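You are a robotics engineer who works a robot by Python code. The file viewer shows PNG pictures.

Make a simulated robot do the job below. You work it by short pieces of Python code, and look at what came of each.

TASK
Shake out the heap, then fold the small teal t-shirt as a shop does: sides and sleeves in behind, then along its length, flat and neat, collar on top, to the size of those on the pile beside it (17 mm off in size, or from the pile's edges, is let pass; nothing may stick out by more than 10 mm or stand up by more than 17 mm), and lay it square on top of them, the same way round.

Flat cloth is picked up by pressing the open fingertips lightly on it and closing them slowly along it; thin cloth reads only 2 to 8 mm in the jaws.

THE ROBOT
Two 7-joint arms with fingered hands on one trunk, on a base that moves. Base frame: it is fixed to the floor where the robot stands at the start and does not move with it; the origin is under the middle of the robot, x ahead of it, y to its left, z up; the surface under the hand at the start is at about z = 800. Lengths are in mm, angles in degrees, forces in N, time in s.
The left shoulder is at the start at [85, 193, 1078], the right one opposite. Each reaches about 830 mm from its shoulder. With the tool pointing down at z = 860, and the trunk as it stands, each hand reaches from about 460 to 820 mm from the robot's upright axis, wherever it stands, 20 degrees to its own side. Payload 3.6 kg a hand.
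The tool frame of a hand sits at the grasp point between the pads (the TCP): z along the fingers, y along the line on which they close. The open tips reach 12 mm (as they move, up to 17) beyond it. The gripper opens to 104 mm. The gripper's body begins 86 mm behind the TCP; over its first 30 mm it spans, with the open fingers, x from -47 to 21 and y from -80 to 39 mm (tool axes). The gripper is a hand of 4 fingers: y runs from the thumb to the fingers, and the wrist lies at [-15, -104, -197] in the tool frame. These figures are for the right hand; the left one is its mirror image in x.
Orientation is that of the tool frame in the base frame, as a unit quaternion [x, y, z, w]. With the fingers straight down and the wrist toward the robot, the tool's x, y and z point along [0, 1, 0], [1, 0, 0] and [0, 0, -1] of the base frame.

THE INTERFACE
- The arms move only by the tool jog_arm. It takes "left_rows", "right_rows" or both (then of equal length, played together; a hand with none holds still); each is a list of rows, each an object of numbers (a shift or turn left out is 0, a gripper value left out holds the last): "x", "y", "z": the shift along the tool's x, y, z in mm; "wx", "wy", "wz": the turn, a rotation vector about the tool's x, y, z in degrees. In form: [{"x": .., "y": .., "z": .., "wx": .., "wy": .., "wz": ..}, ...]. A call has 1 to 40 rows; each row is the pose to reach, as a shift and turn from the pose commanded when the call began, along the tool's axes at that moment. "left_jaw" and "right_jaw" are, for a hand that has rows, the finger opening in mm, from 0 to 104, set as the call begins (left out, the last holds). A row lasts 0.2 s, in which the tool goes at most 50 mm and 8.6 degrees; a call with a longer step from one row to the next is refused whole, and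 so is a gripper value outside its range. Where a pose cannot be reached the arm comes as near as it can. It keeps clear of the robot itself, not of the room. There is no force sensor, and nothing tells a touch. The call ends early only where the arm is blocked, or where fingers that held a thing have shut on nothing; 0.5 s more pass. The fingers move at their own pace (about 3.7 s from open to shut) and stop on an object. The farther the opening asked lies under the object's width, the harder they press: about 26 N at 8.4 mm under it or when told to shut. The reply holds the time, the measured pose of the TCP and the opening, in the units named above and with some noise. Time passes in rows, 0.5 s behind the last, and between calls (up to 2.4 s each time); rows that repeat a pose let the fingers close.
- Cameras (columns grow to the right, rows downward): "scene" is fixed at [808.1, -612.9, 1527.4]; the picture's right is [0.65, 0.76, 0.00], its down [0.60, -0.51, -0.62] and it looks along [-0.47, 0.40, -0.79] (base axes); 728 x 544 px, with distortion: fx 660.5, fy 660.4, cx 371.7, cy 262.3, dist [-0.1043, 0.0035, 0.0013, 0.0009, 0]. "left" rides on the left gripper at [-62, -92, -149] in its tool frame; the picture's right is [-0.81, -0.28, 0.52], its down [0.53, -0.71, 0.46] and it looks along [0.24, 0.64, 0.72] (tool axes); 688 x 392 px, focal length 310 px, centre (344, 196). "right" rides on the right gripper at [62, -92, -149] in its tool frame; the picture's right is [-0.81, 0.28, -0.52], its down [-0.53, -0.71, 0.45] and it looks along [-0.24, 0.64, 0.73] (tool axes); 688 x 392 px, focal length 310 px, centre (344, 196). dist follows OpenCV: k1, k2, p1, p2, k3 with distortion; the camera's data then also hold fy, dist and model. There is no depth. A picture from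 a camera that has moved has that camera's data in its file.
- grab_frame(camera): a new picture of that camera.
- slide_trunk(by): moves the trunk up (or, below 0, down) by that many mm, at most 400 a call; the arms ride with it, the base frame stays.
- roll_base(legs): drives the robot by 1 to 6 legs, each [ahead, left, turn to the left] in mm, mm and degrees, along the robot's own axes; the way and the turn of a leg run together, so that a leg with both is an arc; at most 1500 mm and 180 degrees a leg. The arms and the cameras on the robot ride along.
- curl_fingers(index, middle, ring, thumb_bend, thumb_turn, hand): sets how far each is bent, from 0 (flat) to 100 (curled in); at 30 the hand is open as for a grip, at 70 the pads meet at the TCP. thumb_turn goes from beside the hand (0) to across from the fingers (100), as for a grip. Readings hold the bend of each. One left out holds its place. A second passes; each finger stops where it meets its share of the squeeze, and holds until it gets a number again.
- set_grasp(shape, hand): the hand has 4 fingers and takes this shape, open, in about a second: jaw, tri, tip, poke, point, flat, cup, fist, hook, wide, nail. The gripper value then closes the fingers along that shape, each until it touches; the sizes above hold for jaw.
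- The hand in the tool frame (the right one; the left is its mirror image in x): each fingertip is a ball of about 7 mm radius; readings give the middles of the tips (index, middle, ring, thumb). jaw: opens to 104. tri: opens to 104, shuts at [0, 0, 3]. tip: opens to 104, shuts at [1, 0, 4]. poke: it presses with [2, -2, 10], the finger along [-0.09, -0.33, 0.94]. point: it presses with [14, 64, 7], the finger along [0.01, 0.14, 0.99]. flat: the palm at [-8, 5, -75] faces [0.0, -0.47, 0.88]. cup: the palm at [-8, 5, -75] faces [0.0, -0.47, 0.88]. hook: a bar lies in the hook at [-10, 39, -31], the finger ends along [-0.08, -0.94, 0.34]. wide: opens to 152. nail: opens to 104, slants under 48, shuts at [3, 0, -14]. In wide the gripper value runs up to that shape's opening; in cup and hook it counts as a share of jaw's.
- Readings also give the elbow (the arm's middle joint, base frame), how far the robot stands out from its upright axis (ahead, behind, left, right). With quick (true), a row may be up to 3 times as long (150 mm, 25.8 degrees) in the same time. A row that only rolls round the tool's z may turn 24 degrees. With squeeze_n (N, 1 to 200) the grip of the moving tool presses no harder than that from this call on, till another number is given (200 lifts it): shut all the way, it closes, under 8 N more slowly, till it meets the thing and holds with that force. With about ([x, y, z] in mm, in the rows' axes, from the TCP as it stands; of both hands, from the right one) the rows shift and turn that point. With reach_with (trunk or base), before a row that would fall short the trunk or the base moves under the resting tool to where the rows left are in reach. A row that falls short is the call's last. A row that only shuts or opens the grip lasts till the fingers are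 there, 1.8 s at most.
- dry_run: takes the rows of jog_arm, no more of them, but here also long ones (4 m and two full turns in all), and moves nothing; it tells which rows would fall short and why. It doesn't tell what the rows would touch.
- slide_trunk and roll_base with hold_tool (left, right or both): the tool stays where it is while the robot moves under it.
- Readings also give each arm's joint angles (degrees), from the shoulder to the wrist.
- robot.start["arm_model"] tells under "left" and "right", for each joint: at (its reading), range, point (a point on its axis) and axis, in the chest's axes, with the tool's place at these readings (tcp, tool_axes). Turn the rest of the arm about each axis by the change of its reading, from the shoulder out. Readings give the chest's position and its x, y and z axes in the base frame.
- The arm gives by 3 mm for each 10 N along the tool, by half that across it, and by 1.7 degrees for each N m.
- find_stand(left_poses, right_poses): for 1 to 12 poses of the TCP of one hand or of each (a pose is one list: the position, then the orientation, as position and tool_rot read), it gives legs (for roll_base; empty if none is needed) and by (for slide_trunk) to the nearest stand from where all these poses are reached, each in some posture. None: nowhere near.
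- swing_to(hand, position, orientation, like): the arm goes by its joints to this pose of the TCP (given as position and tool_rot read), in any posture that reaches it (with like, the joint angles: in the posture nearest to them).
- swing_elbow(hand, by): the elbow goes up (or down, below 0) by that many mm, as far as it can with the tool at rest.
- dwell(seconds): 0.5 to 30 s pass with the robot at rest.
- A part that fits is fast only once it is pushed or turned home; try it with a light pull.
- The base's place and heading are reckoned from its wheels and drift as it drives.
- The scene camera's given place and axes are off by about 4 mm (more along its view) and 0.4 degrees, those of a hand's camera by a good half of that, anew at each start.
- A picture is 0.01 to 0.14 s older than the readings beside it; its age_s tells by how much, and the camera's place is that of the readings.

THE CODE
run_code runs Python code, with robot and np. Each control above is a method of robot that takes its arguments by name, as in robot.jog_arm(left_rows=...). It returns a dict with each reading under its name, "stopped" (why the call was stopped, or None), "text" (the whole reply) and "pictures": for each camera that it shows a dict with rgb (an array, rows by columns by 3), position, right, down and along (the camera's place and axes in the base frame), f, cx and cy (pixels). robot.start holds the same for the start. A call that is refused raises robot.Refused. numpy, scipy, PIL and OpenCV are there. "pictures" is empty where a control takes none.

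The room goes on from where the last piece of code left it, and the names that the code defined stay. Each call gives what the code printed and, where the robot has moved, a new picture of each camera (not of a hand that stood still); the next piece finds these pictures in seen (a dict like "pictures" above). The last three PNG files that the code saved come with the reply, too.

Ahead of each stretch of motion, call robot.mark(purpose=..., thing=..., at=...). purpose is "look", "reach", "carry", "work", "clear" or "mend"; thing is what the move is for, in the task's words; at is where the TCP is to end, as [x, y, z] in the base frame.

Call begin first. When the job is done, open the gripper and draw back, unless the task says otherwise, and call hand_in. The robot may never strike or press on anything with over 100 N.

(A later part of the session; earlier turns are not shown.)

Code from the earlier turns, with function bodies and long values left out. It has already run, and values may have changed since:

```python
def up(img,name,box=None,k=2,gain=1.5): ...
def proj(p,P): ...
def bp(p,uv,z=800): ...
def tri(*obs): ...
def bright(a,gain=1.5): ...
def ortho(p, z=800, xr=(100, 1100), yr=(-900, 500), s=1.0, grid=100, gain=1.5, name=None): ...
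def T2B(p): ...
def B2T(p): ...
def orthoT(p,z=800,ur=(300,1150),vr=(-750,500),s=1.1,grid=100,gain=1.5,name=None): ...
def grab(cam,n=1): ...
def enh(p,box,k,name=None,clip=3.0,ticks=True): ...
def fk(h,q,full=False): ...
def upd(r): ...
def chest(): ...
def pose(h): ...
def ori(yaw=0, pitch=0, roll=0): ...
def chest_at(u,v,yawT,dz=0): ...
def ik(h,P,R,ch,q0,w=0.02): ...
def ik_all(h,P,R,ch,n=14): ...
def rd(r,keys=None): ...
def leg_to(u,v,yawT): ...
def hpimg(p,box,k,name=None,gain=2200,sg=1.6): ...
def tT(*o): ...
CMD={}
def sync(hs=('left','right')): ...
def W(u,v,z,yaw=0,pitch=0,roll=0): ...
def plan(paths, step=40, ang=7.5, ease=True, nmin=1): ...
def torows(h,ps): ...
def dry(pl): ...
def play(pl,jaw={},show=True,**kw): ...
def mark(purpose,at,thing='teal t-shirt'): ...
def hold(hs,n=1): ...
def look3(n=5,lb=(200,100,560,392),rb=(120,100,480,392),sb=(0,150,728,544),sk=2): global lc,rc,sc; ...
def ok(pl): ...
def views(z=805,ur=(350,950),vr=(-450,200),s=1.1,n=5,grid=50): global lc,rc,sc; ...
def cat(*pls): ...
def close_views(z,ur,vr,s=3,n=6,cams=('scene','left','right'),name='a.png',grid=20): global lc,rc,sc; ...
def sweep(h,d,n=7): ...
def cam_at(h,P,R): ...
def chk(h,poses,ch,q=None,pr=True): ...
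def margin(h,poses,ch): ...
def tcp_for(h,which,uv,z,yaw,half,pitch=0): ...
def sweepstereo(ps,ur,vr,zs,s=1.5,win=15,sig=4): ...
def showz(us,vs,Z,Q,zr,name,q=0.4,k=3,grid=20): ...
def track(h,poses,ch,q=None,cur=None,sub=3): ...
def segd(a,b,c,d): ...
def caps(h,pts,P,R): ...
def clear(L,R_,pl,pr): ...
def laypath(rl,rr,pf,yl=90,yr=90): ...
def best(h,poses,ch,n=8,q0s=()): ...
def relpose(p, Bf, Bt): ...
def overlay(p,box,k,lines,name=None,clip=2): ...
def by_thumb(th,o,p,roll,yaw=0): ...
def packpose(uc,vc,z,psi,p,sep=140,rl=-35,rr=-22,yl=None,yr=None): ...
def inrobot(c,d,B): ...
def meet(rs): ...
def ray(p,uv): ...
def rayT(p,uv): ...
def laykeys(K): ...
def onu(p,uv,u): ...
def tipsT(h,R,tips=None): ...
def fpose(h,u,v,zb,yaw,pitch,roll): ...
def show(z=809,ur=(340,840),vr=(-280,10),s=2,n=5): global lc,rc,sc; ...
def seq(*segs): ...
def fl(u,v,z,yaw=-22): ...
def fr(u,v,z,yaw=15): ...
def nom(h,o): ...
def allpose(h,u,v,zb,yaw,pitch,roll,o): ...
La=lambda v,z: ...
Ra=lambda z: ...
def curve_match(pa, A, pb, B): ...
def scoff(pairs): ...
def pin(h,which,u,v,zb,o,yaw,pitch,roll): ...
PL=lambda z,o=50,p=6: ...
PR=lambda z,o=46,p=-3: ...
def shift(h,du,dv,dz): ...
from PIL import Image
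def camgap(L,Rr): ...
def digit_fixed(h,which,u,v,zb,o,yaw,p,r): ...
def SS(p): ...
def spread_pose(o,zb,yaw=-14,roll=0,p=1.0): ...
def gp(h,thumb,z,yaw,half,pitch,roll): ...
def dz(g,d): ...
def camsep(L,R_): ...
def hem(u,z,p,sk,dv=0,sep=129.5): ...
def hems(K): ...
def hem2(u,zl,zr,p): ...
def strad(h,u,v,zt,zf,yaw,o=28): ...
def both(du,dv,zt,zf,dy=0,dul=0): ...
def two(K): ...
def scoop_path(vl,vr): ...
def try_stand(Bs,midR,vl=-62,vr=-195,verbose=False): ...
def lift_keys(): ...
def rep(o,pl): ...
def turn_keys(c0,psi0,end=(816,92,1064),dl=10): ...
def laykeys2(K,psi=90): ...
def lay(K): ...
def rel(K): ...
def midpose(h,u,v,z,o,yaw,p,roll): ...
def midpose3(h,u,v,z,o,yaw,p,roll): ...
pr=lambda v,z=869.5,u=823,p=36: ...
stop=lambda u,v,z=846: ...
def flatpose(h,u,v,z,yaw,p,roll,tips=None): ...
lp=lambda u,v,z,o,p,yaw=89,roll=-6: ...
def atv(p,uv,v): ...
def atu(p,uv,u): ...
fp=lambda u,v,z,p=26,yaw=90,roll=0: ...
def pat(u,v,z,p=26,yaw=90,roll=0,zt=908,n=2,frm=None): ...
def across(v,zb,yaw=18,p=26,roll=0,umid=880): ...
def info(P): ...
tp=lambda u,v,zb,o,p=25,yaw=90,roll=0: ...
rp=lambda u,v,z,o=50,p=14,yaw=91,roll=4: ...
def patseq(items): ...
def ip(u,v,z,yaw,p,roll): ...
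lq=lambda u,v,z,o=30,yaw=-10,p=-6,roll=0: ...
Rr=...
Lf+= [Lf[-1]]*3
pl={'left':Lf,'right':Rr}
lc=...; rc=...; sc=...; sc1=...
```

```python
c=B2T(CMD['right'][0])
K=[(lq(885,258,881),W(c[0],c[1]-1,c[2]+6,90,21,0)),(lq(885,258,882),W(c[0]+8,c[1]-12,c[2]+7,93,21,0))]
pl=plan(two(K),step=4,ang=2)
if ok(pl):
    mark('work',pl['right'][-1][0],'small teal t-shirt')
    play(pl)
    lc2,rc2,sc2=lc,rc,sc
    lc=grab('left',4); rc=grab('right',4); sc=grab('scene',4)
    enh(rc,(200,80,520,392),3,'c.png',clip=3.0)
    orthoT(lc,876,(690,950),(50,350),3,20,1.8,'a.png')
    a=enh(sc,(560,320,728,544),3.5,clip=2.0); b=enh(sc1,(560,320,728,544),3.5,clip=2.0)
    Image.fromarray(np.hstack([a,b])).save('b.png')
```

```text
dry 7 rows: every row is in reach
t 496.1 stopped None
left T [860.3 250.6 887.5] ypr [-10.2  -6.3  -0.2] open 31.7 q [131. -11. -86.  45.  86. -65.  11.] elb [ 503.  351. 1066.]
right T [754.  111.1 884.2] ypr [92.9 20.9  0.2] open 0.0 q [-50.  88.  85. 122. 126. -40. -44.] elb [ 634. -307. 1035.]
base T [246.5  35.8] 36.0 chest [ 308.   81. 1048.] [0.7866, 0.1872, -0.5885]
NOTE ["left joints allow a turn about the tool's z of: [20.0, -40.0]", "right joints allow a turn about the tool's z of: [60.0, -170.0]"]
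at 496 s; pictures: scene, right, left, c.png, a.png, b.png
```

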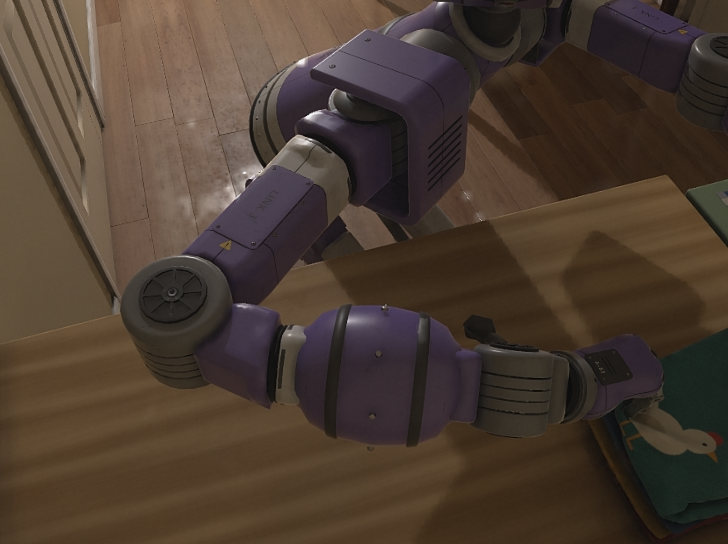

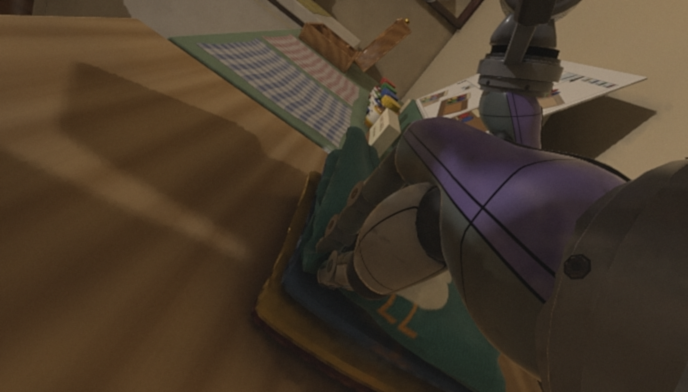

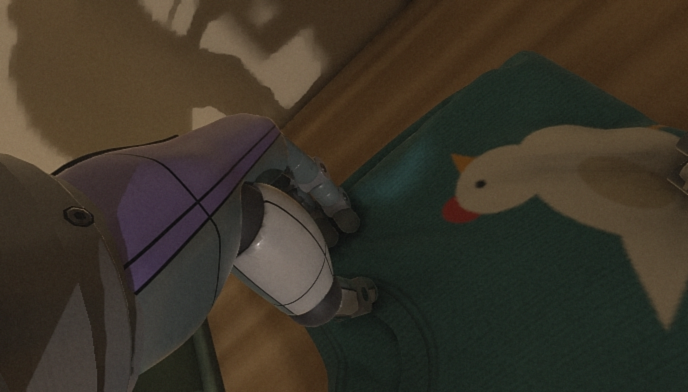

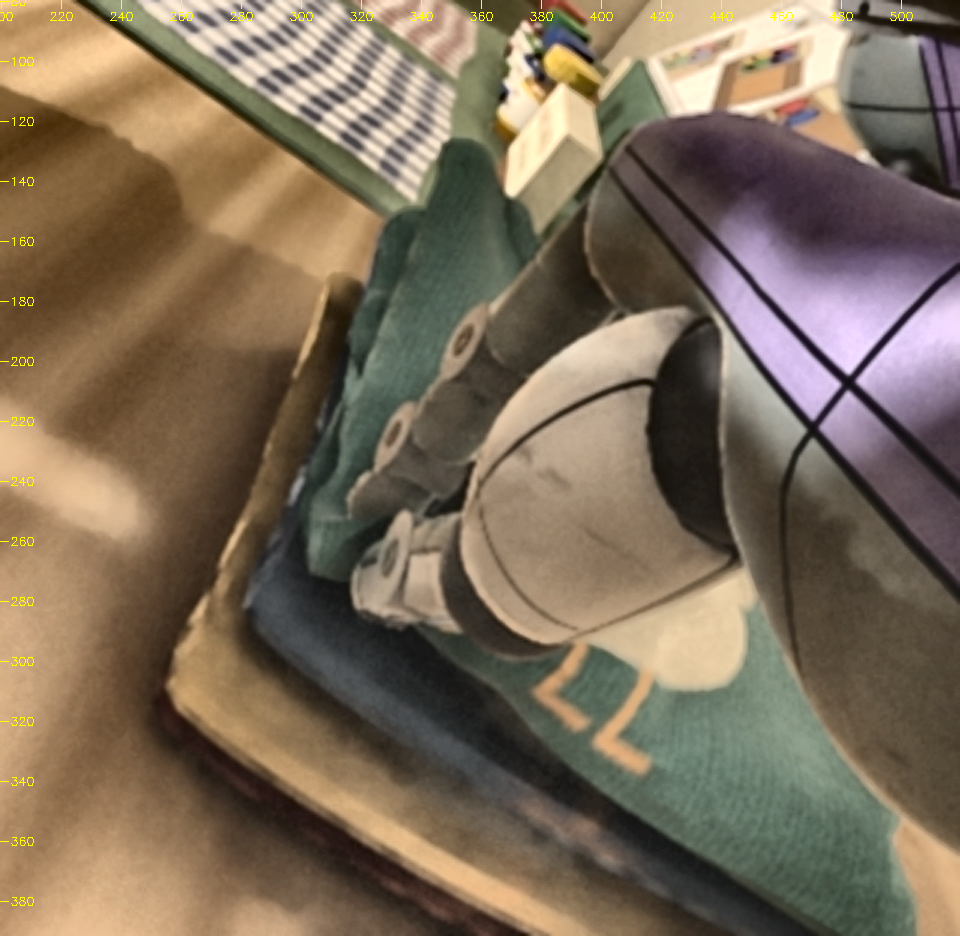

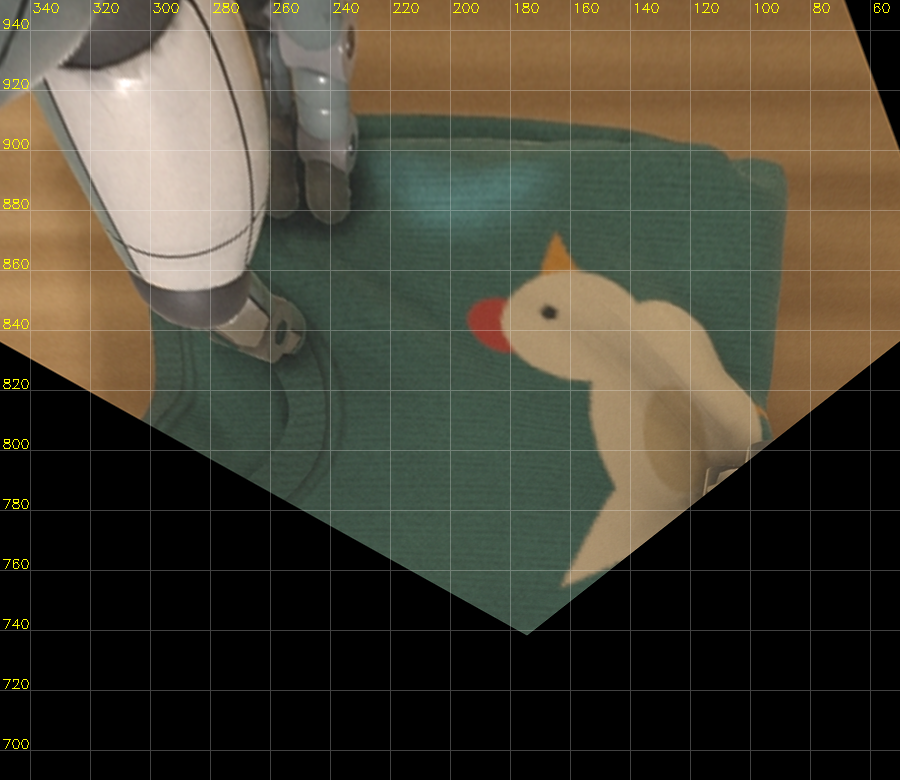

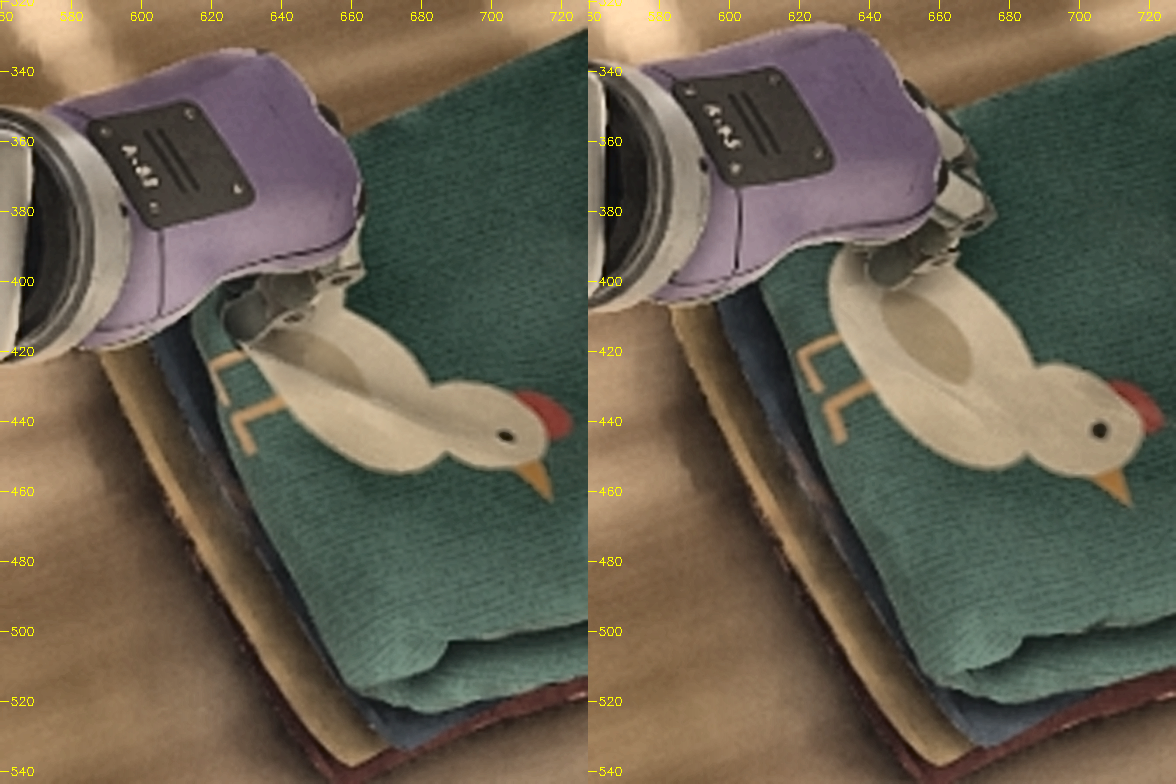

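```python
c=B2T(CMD['right'][0])
pl=seq(({'left':[lq(885,258,886)],'right':[W(c[0]-1,c[1]-2,c[2]+2,93,21,0)]},dict(step=1,ang=1,ease=False)),
       ({'left':[lq(880,262,915),W(800,290,985,30,-16,0),W(725,312,1015,78,-36,-2)],'right':[W(c[0]-1,c[1]-8,c[2]+16,92,20,0),W(790,70,940,90,16,0),W(840,10,975,90,11,0)]},dict(step=30,ang=7.5)))
print(len(pl['left']),min(camsep(a,b) for a,b in zip(pl['left'],pl['right'])))
if ok(pl):
    mark('clear',pl['right'][-1][0],'small teal t-shirt')
    play(pl,{'left':104,'right':104})
    lc=grab('left',5); rc=grab('right',5); sc=grab('scene',5)
    orthoT(lc,872,(690,950),(50,350),3,20,1.8,'a.png')
    orthoT(rc,872,(690,950),(50,350),3,20,1.8,'b.png')
    enh(lc,(360,80,688,392),3,'c.png',clip=2.5)
    print(B2T(lc['position']),B2T(rc['position']))
```

```text
20 254
dry 20 rows: every row is in reach
t 505.6 stopped None
left T [ 724.   312.6 1015.2] ypr [ 78.  -36.1  -1.6] open 97.8 q [ 145.    6.  -82.   60.  101. -106.  100.] elb [ 446.  422. 1144.]
right T [840.    9.6 975.2] ypr [90.2 11.4  0.2] open 98.9 q [-36.  91.  92.  97. 127. -75. -44.] elb [ 642. -300. 1050.]
base T [246.5  35.8] 36.0 chest [ 308.   81. 1050.] [0.7877, 0.1875, -0.5869]
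NOTE ["left joints allow a turn about the tool's z of: [160.0, -20.0]", "right joints allow a turn about the tool's z of: [230.0, -130.0]"]
[ 782.38854396  314.23243989 1190.5       ] [ 779.81406617 -110.03759448 1103.5       ]
at 506 s; pictures: scene, right, left, a.png, b.png, c.png
```

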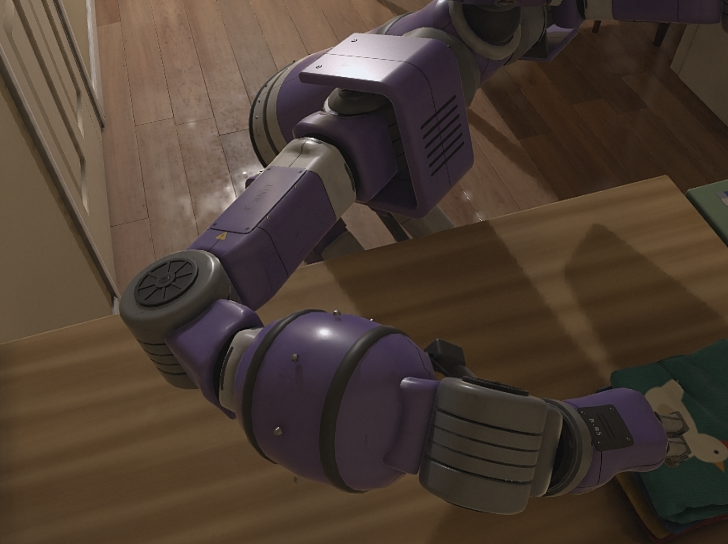

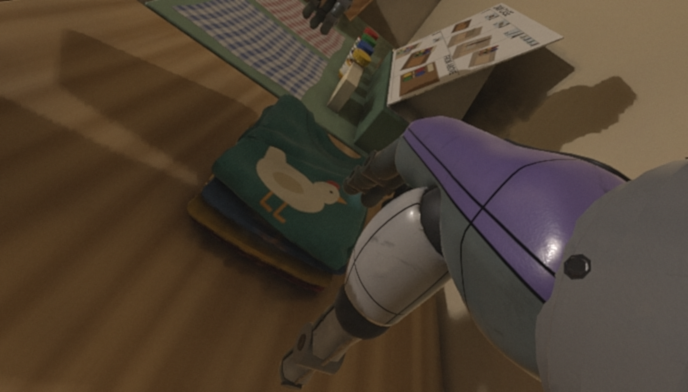

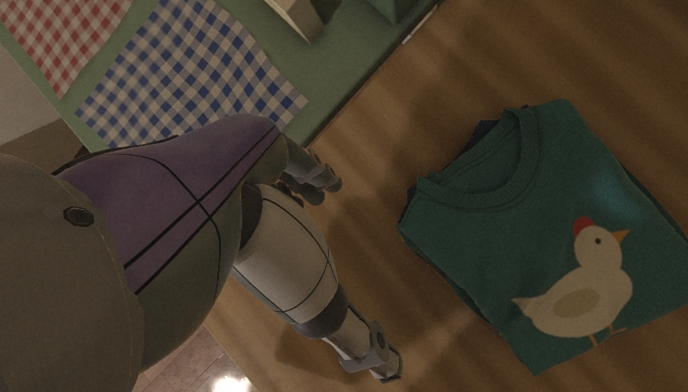

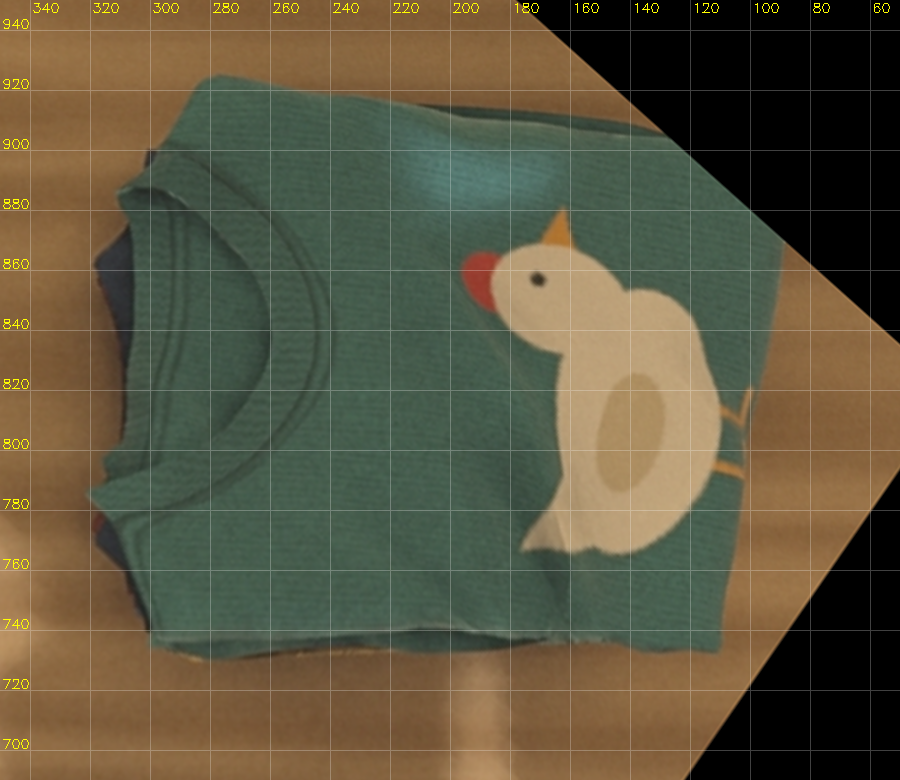

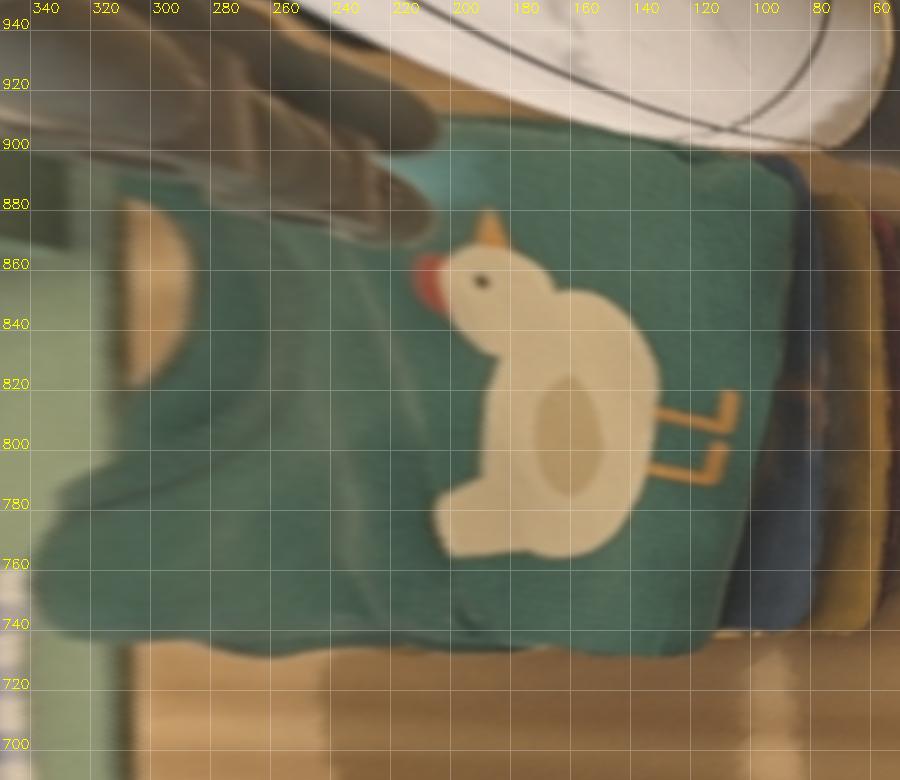

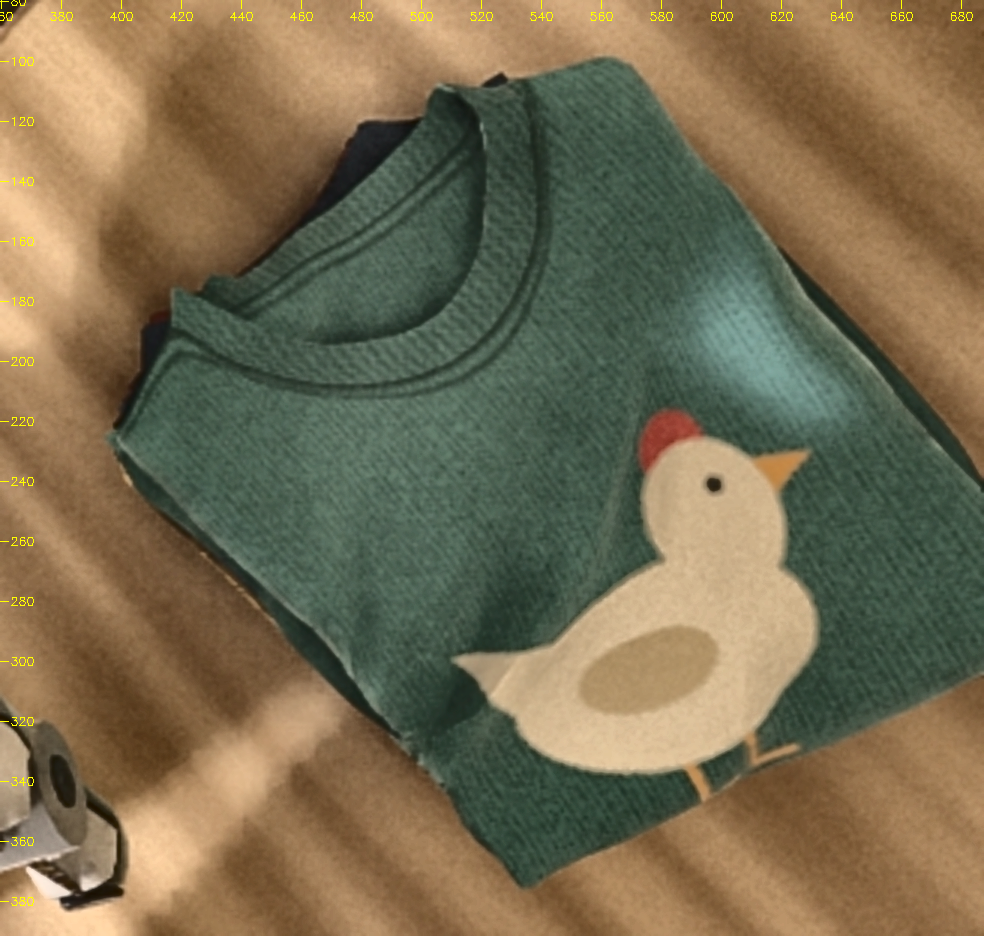

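```python
lcG,rcG=lc,rc
Lf=[W(728,290,985,45,-24,-1),lq(768,262,935,50,2,-12),lq(772,258,900,30,-10,-10),lq(772,258,881,30,-10,-10)]
Rr=[W(800,60,960,90,13,0),rp(768,146,930),rp(763,150,900),rp(763,150,881)]
pl=plan({'left':Lf,'right':Rr},step=22,ang=6.5)
print(len(pl['left']),min(camsep(a,b) for a,b in zip(pl['left'],pl['right'])),min(camgap(a,b)[1] for a,b in zip(pl['left'],pl['right'])))
print((tipsT('left',Lf[-1][1],nom('left',30))+B2T(Lf[-1][0])).round(0))
if ok(pl):
    mark('mend',pl['right'][-1][0],'small teal t-shirt')
    play(pl,{'left':30,'right':50})
    print((tipsT('left',pose('left')[1])+B2T(pose('left')[0])).round(1)); print((tipsT('right',pose('right')[1])+B2T(pose('right')[0])).round(1))
    lc=grab('left',4); rc=grab('right',4); sc=grab('scene',4)
    enh(rc,(200,80,520,392),3,'c.png',clip=3.0)
    orthoT(lc,876,(690,950),(50,350),3,20,1.8,'a.png')
```

```text
17 210 93
[[769. 241. 880.]
 [772. 258. 880.]
 [775. 274. 884.]
 [727. 255. 889.]]
dry 17 rows: every row is in reach
t 511.8 stopped None
left T [747.8 251.  888.8] ypr [-10.1  -9.9   0.1] open 29.6 q [131.   9. -86.  86.  80. -72.  33.] elb [ 448.  445. 1071.]
right T [752.6 117.7 877.2] ypr [91.  14.1  3.9] open 48.8 q [-43.  94.  79. 120. 119. -45. -33.] elb [ 653. -289. 1044.]
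base T [246.5  35.8] 36.0 chest [ 308.   81. 1052.] [0.7889, 0.1877, -0.5852]
NOTE ["left joints allow a turn about the tool's z of: [80.0, -90.0]", "right joints allow a turn about the tool's z of: [170.0, -170.0]"]
[[767.6 241.1 880.5]
 [770.2 257.5 882. ]
 [773.9 274.4 884.6]
 [725.5 254.9 889.9]]
[[746.2 149.4 881.1]
 [762.5 149.7 880.8]
 [779.1 151.  882.3]
 [752.   87.9 866.9]]
at 512 s; pictures: scene, right, left, c.png, a.png
```

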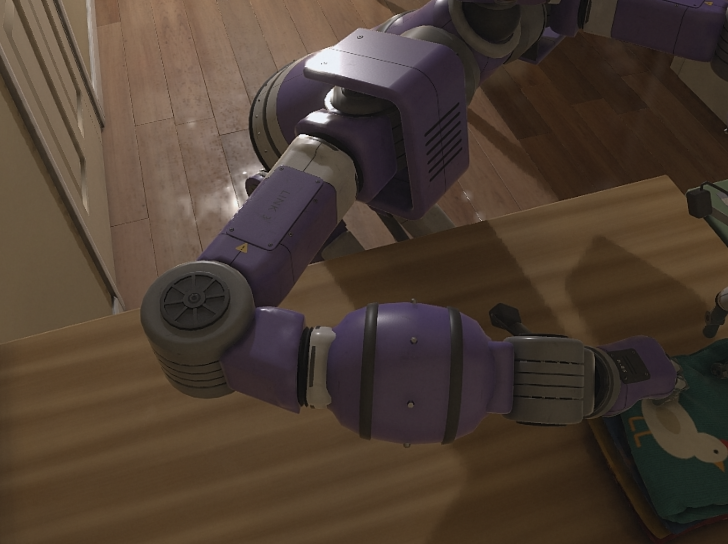

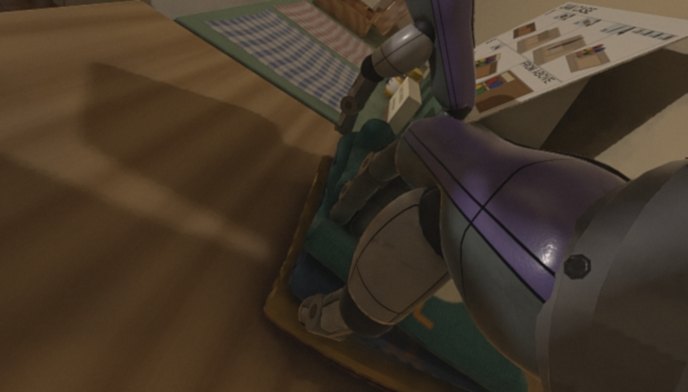

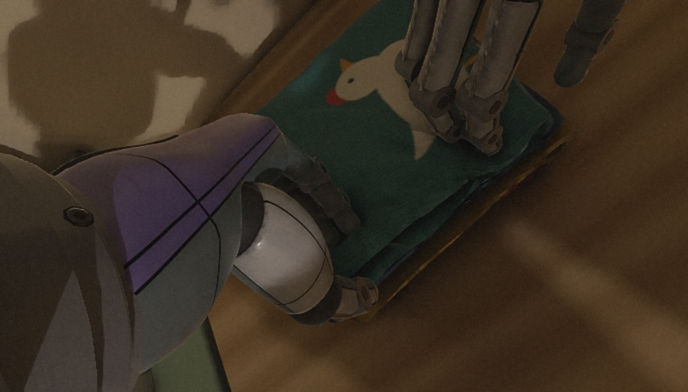

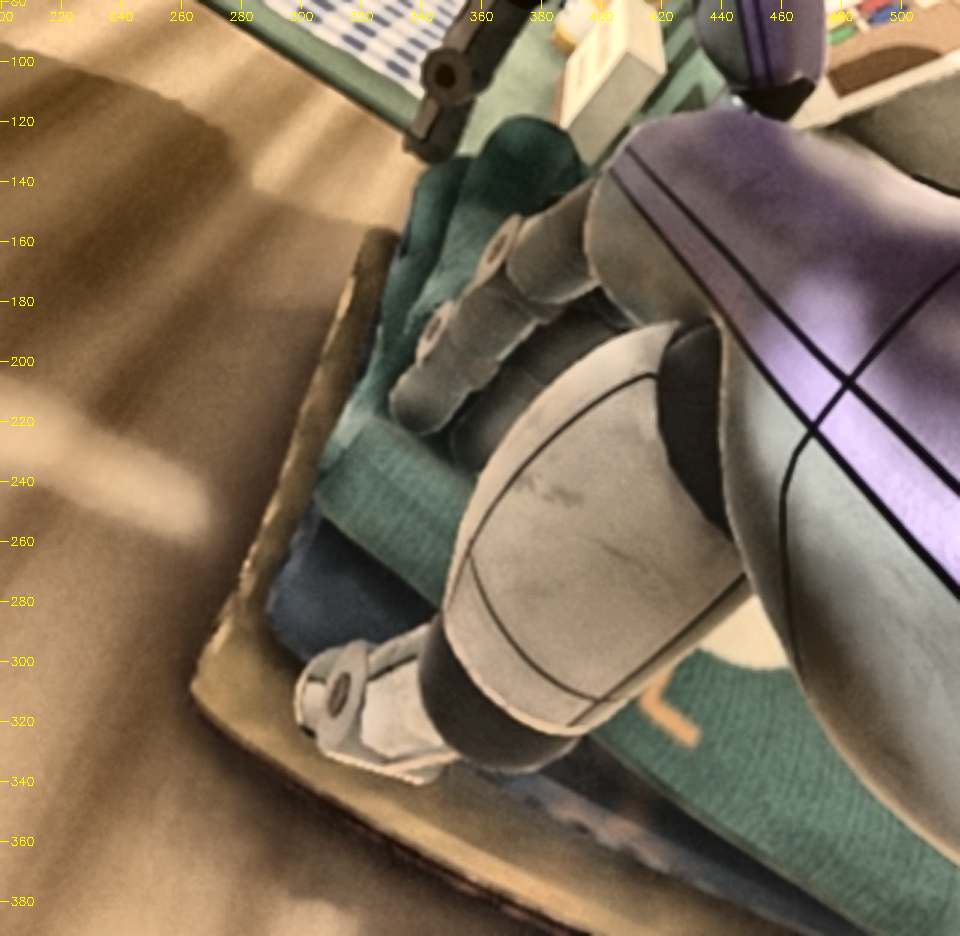

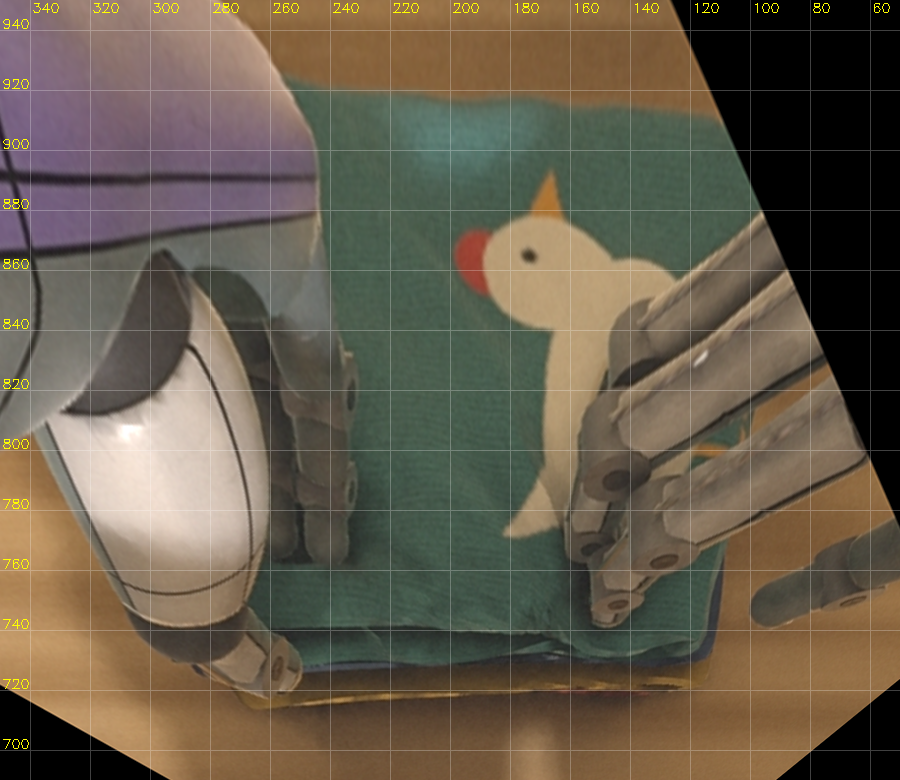

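```python
lc1,rc1,sc1=lc,rc,sc
pl=plan({'left':[shift('left',-10,-6,-1)],'right':[shift('right',-3,-15,-1)]},step=4,ease=False)
if ok(pl):
    mark('mend',pl['right'][-1][0],'small teal t-shirt')
    play(pl)
    lc=grab('left',4); rc=grab('right',4); sc=grab('scene',4)
    enh(rc,(200,80,520,392),3,'c.png',clip=3.0)
    orthoT(lc,876,(690,950),(50,350),3,20,1.8,'a.png')
    a=enh(sc,(560,320,728,544),3.5,clip=2.0); b=enh(sc1,(560,320,728,544),3.5,clip=2.0)
    Image.fromarray(np.hstack([a,b])).save('b.png')
```

```text
dry 4 rows: every row is in reach
t 513.3 stopped None
left T [738.5 244.8 887.9] ypr [-10.   -9.8   0. ] open 30.1 q [131.  10. -86.  89.  80. -73.  35.] elb [ 446.  449. 1071.]
right T [750.5 102.7 875.8] ypr [90.9 14.2  3.8] open 50.2 q [-43.  91.  78. 121. 120. -46. -35.] elb [ 643. -300. 1041.]
base T [246.5  35.8] 36.0 chest [ 308.   81. 1052.] [0.7887, 0.1877, -0.5854]
NOTE ["left joints allow a turn about the tool's z of: [80.0, -90.0]", "right joints allow a turn about the tool's z of: [160.0, -170.0]"]
at 513 s; pictures: scene, right, left, c.png, a.png, b.png
```

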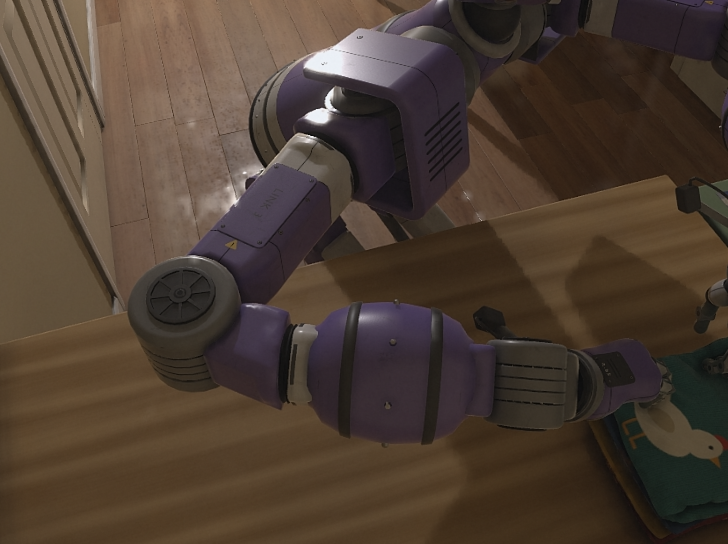

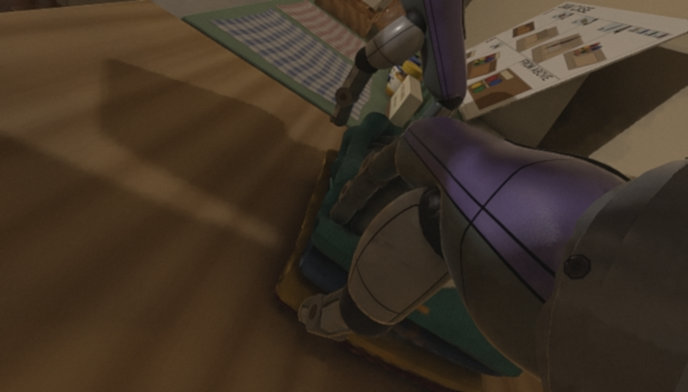

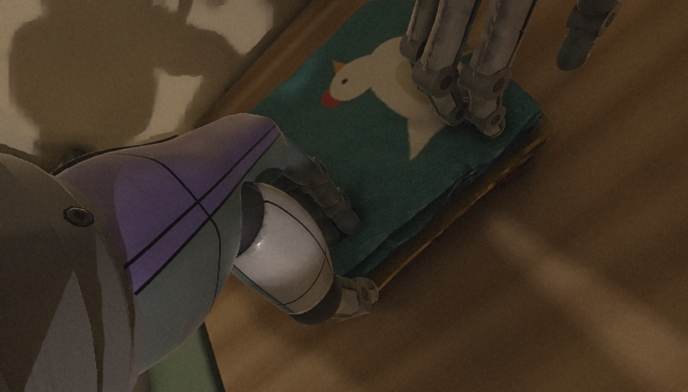

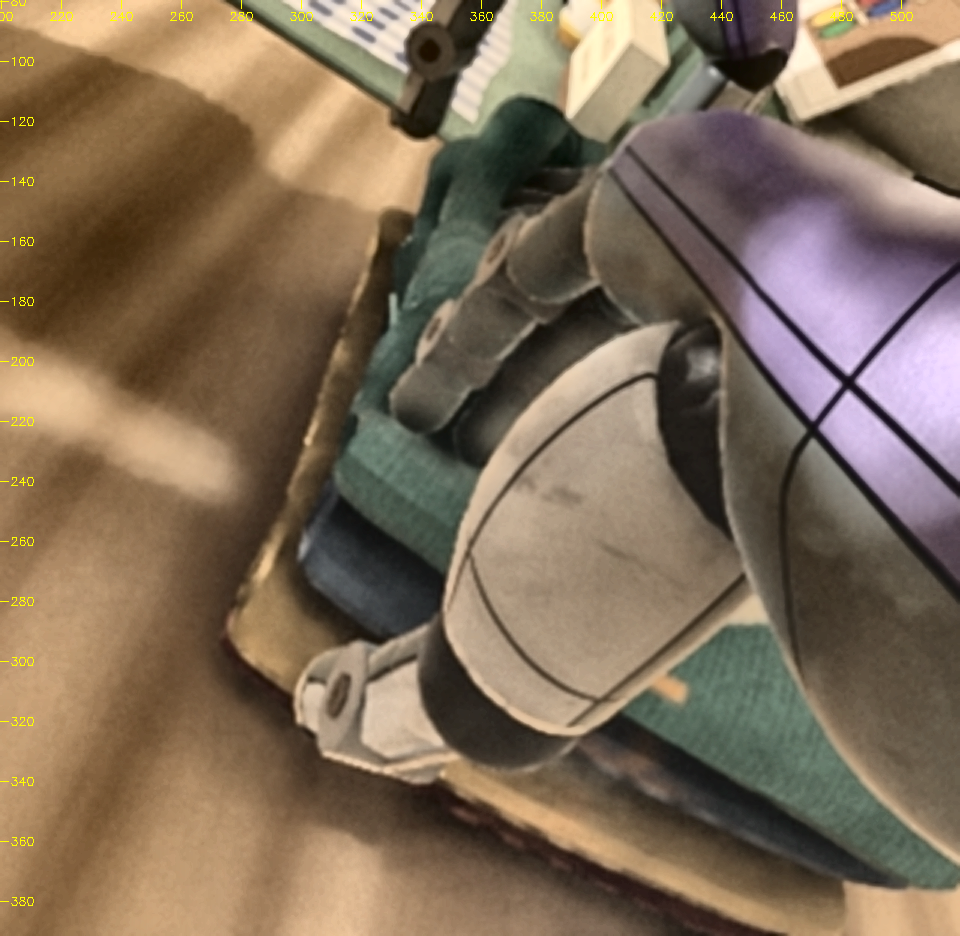

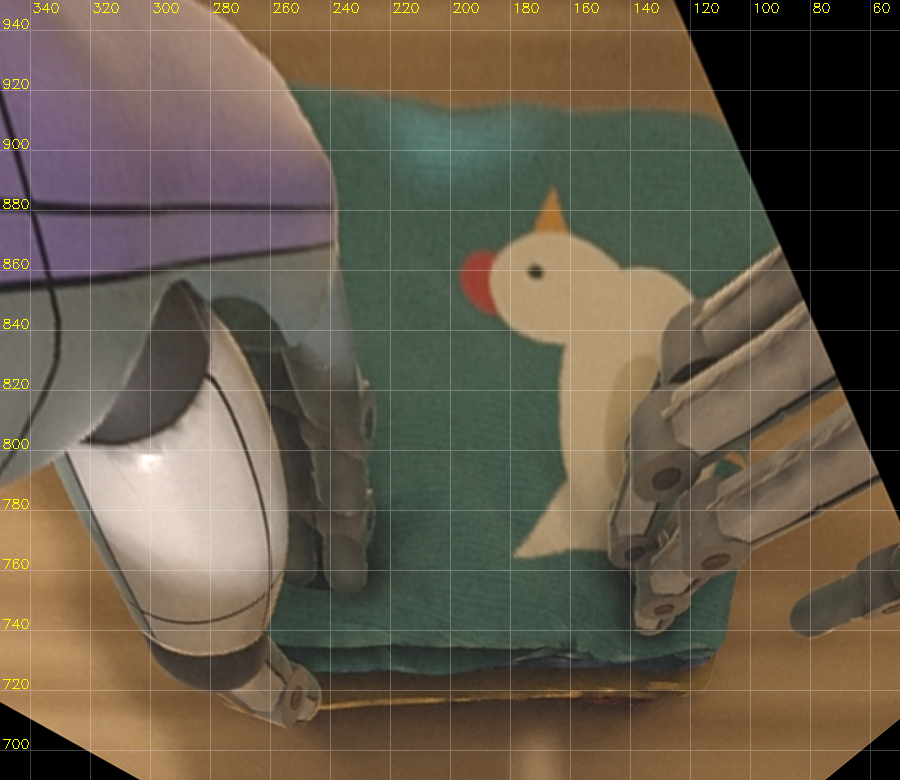

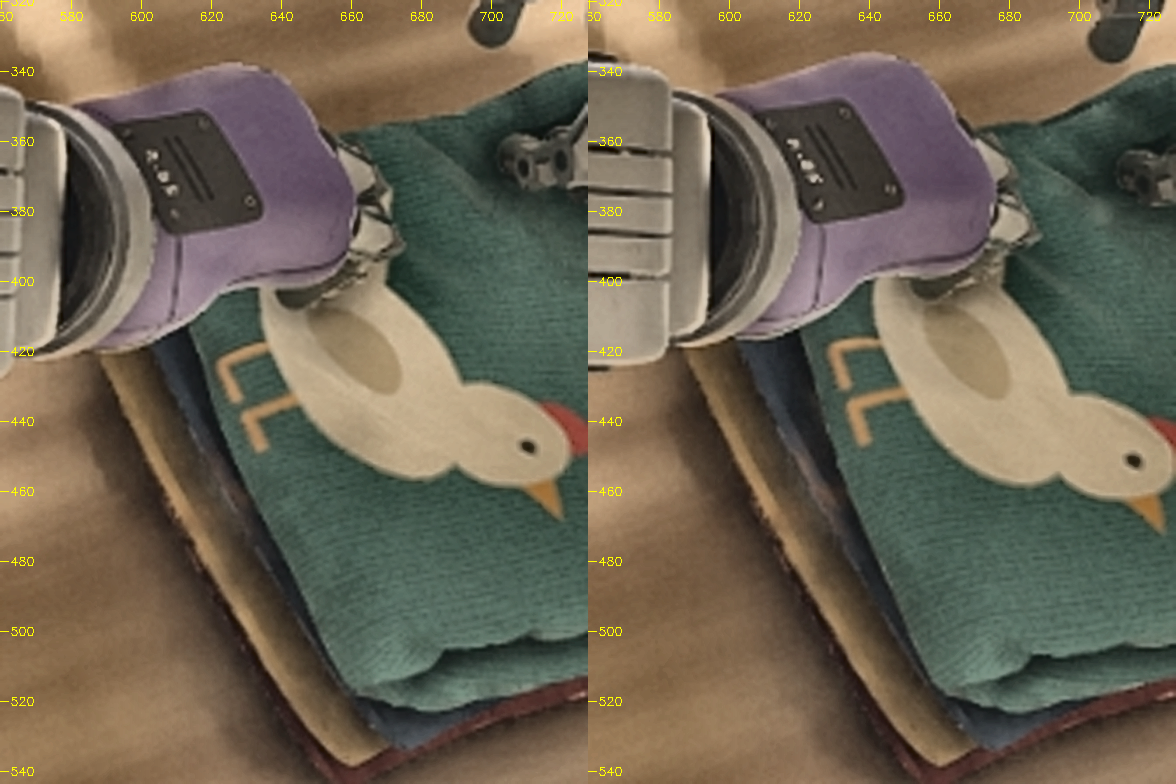

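```python
pl=seq(({'left':[shift('left',-7,-3,0)],'right':[shift('right',-1,-9,0)]},dict(step=4,ease=False)),
       ({'left':[shift('left',-7,-3,30),W(722,285,975,30,-22,-1),W(715,312,1015,80,-37,-2)],'right':[shift('right',-1,-9,30),W(790,60,945,90,14,0),W(845,0,980,90,10,0)]},dict(step=30,ang=7.5)))
print(len(pl['left']),min(camsep(a,b) for a,b in zip(pl['left'],pl['right'])))
if ok(pl):
    mark('mend',pl['right'][-1][0],'small teal t-shirt')
    play(pl)
    r=robot.set_grasp(shape='flat',hand='right'); upd(r)
    lc=grab('left',5); rc=grab('right',5); sc=grab('scene',5)
    orthoT(lc,872,(690,950),(50,350),3,20,1.8,'a.png')
    orthoT(rc,872,(690,950),(50,350),3,20,1.8,'b.png')
    enh(lc,(360,80,688,392),3,'c.png',clip=2.5)
    print(B2T(lc['position']),B2T(rc['position']))
```

```text
18 230
dry 18 rows: every row is in reach
t 517.4 stopped None
left T [ 714.1  311.6 1015.6] ypr [ 80.  -36.9  -1.7] open 29.8 q [ 146.    8.  -83.   64.  104. -106.  104.] elb [ 438.  431. 1145.]
right T [ 8.452e+02 -2.000e-01  9.804e+02] ypr [90.3 10.1  0.1] open 50.1 q [-28.  92.  86.  95. 126. -78. -45.] elb [ 645. -298. 1049.]
base T [246.5  35.8] 36.0 chest [ 309.   81. 1046.] [0.7856, 0.187, -0.5898]
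NOTE ["left joints allow a turn about the tool's z of: [170.0, -30.0]", "right joints allow a turn about the tool's z of: [230.0, -120.0]"]
[ 772.7493887   317.94009225 1190.3       ] [ 784.90122326 -117.13483569 1111.2       ]
at 518 s; pictures: scene, right, left, a.png, b.png, c.png
```

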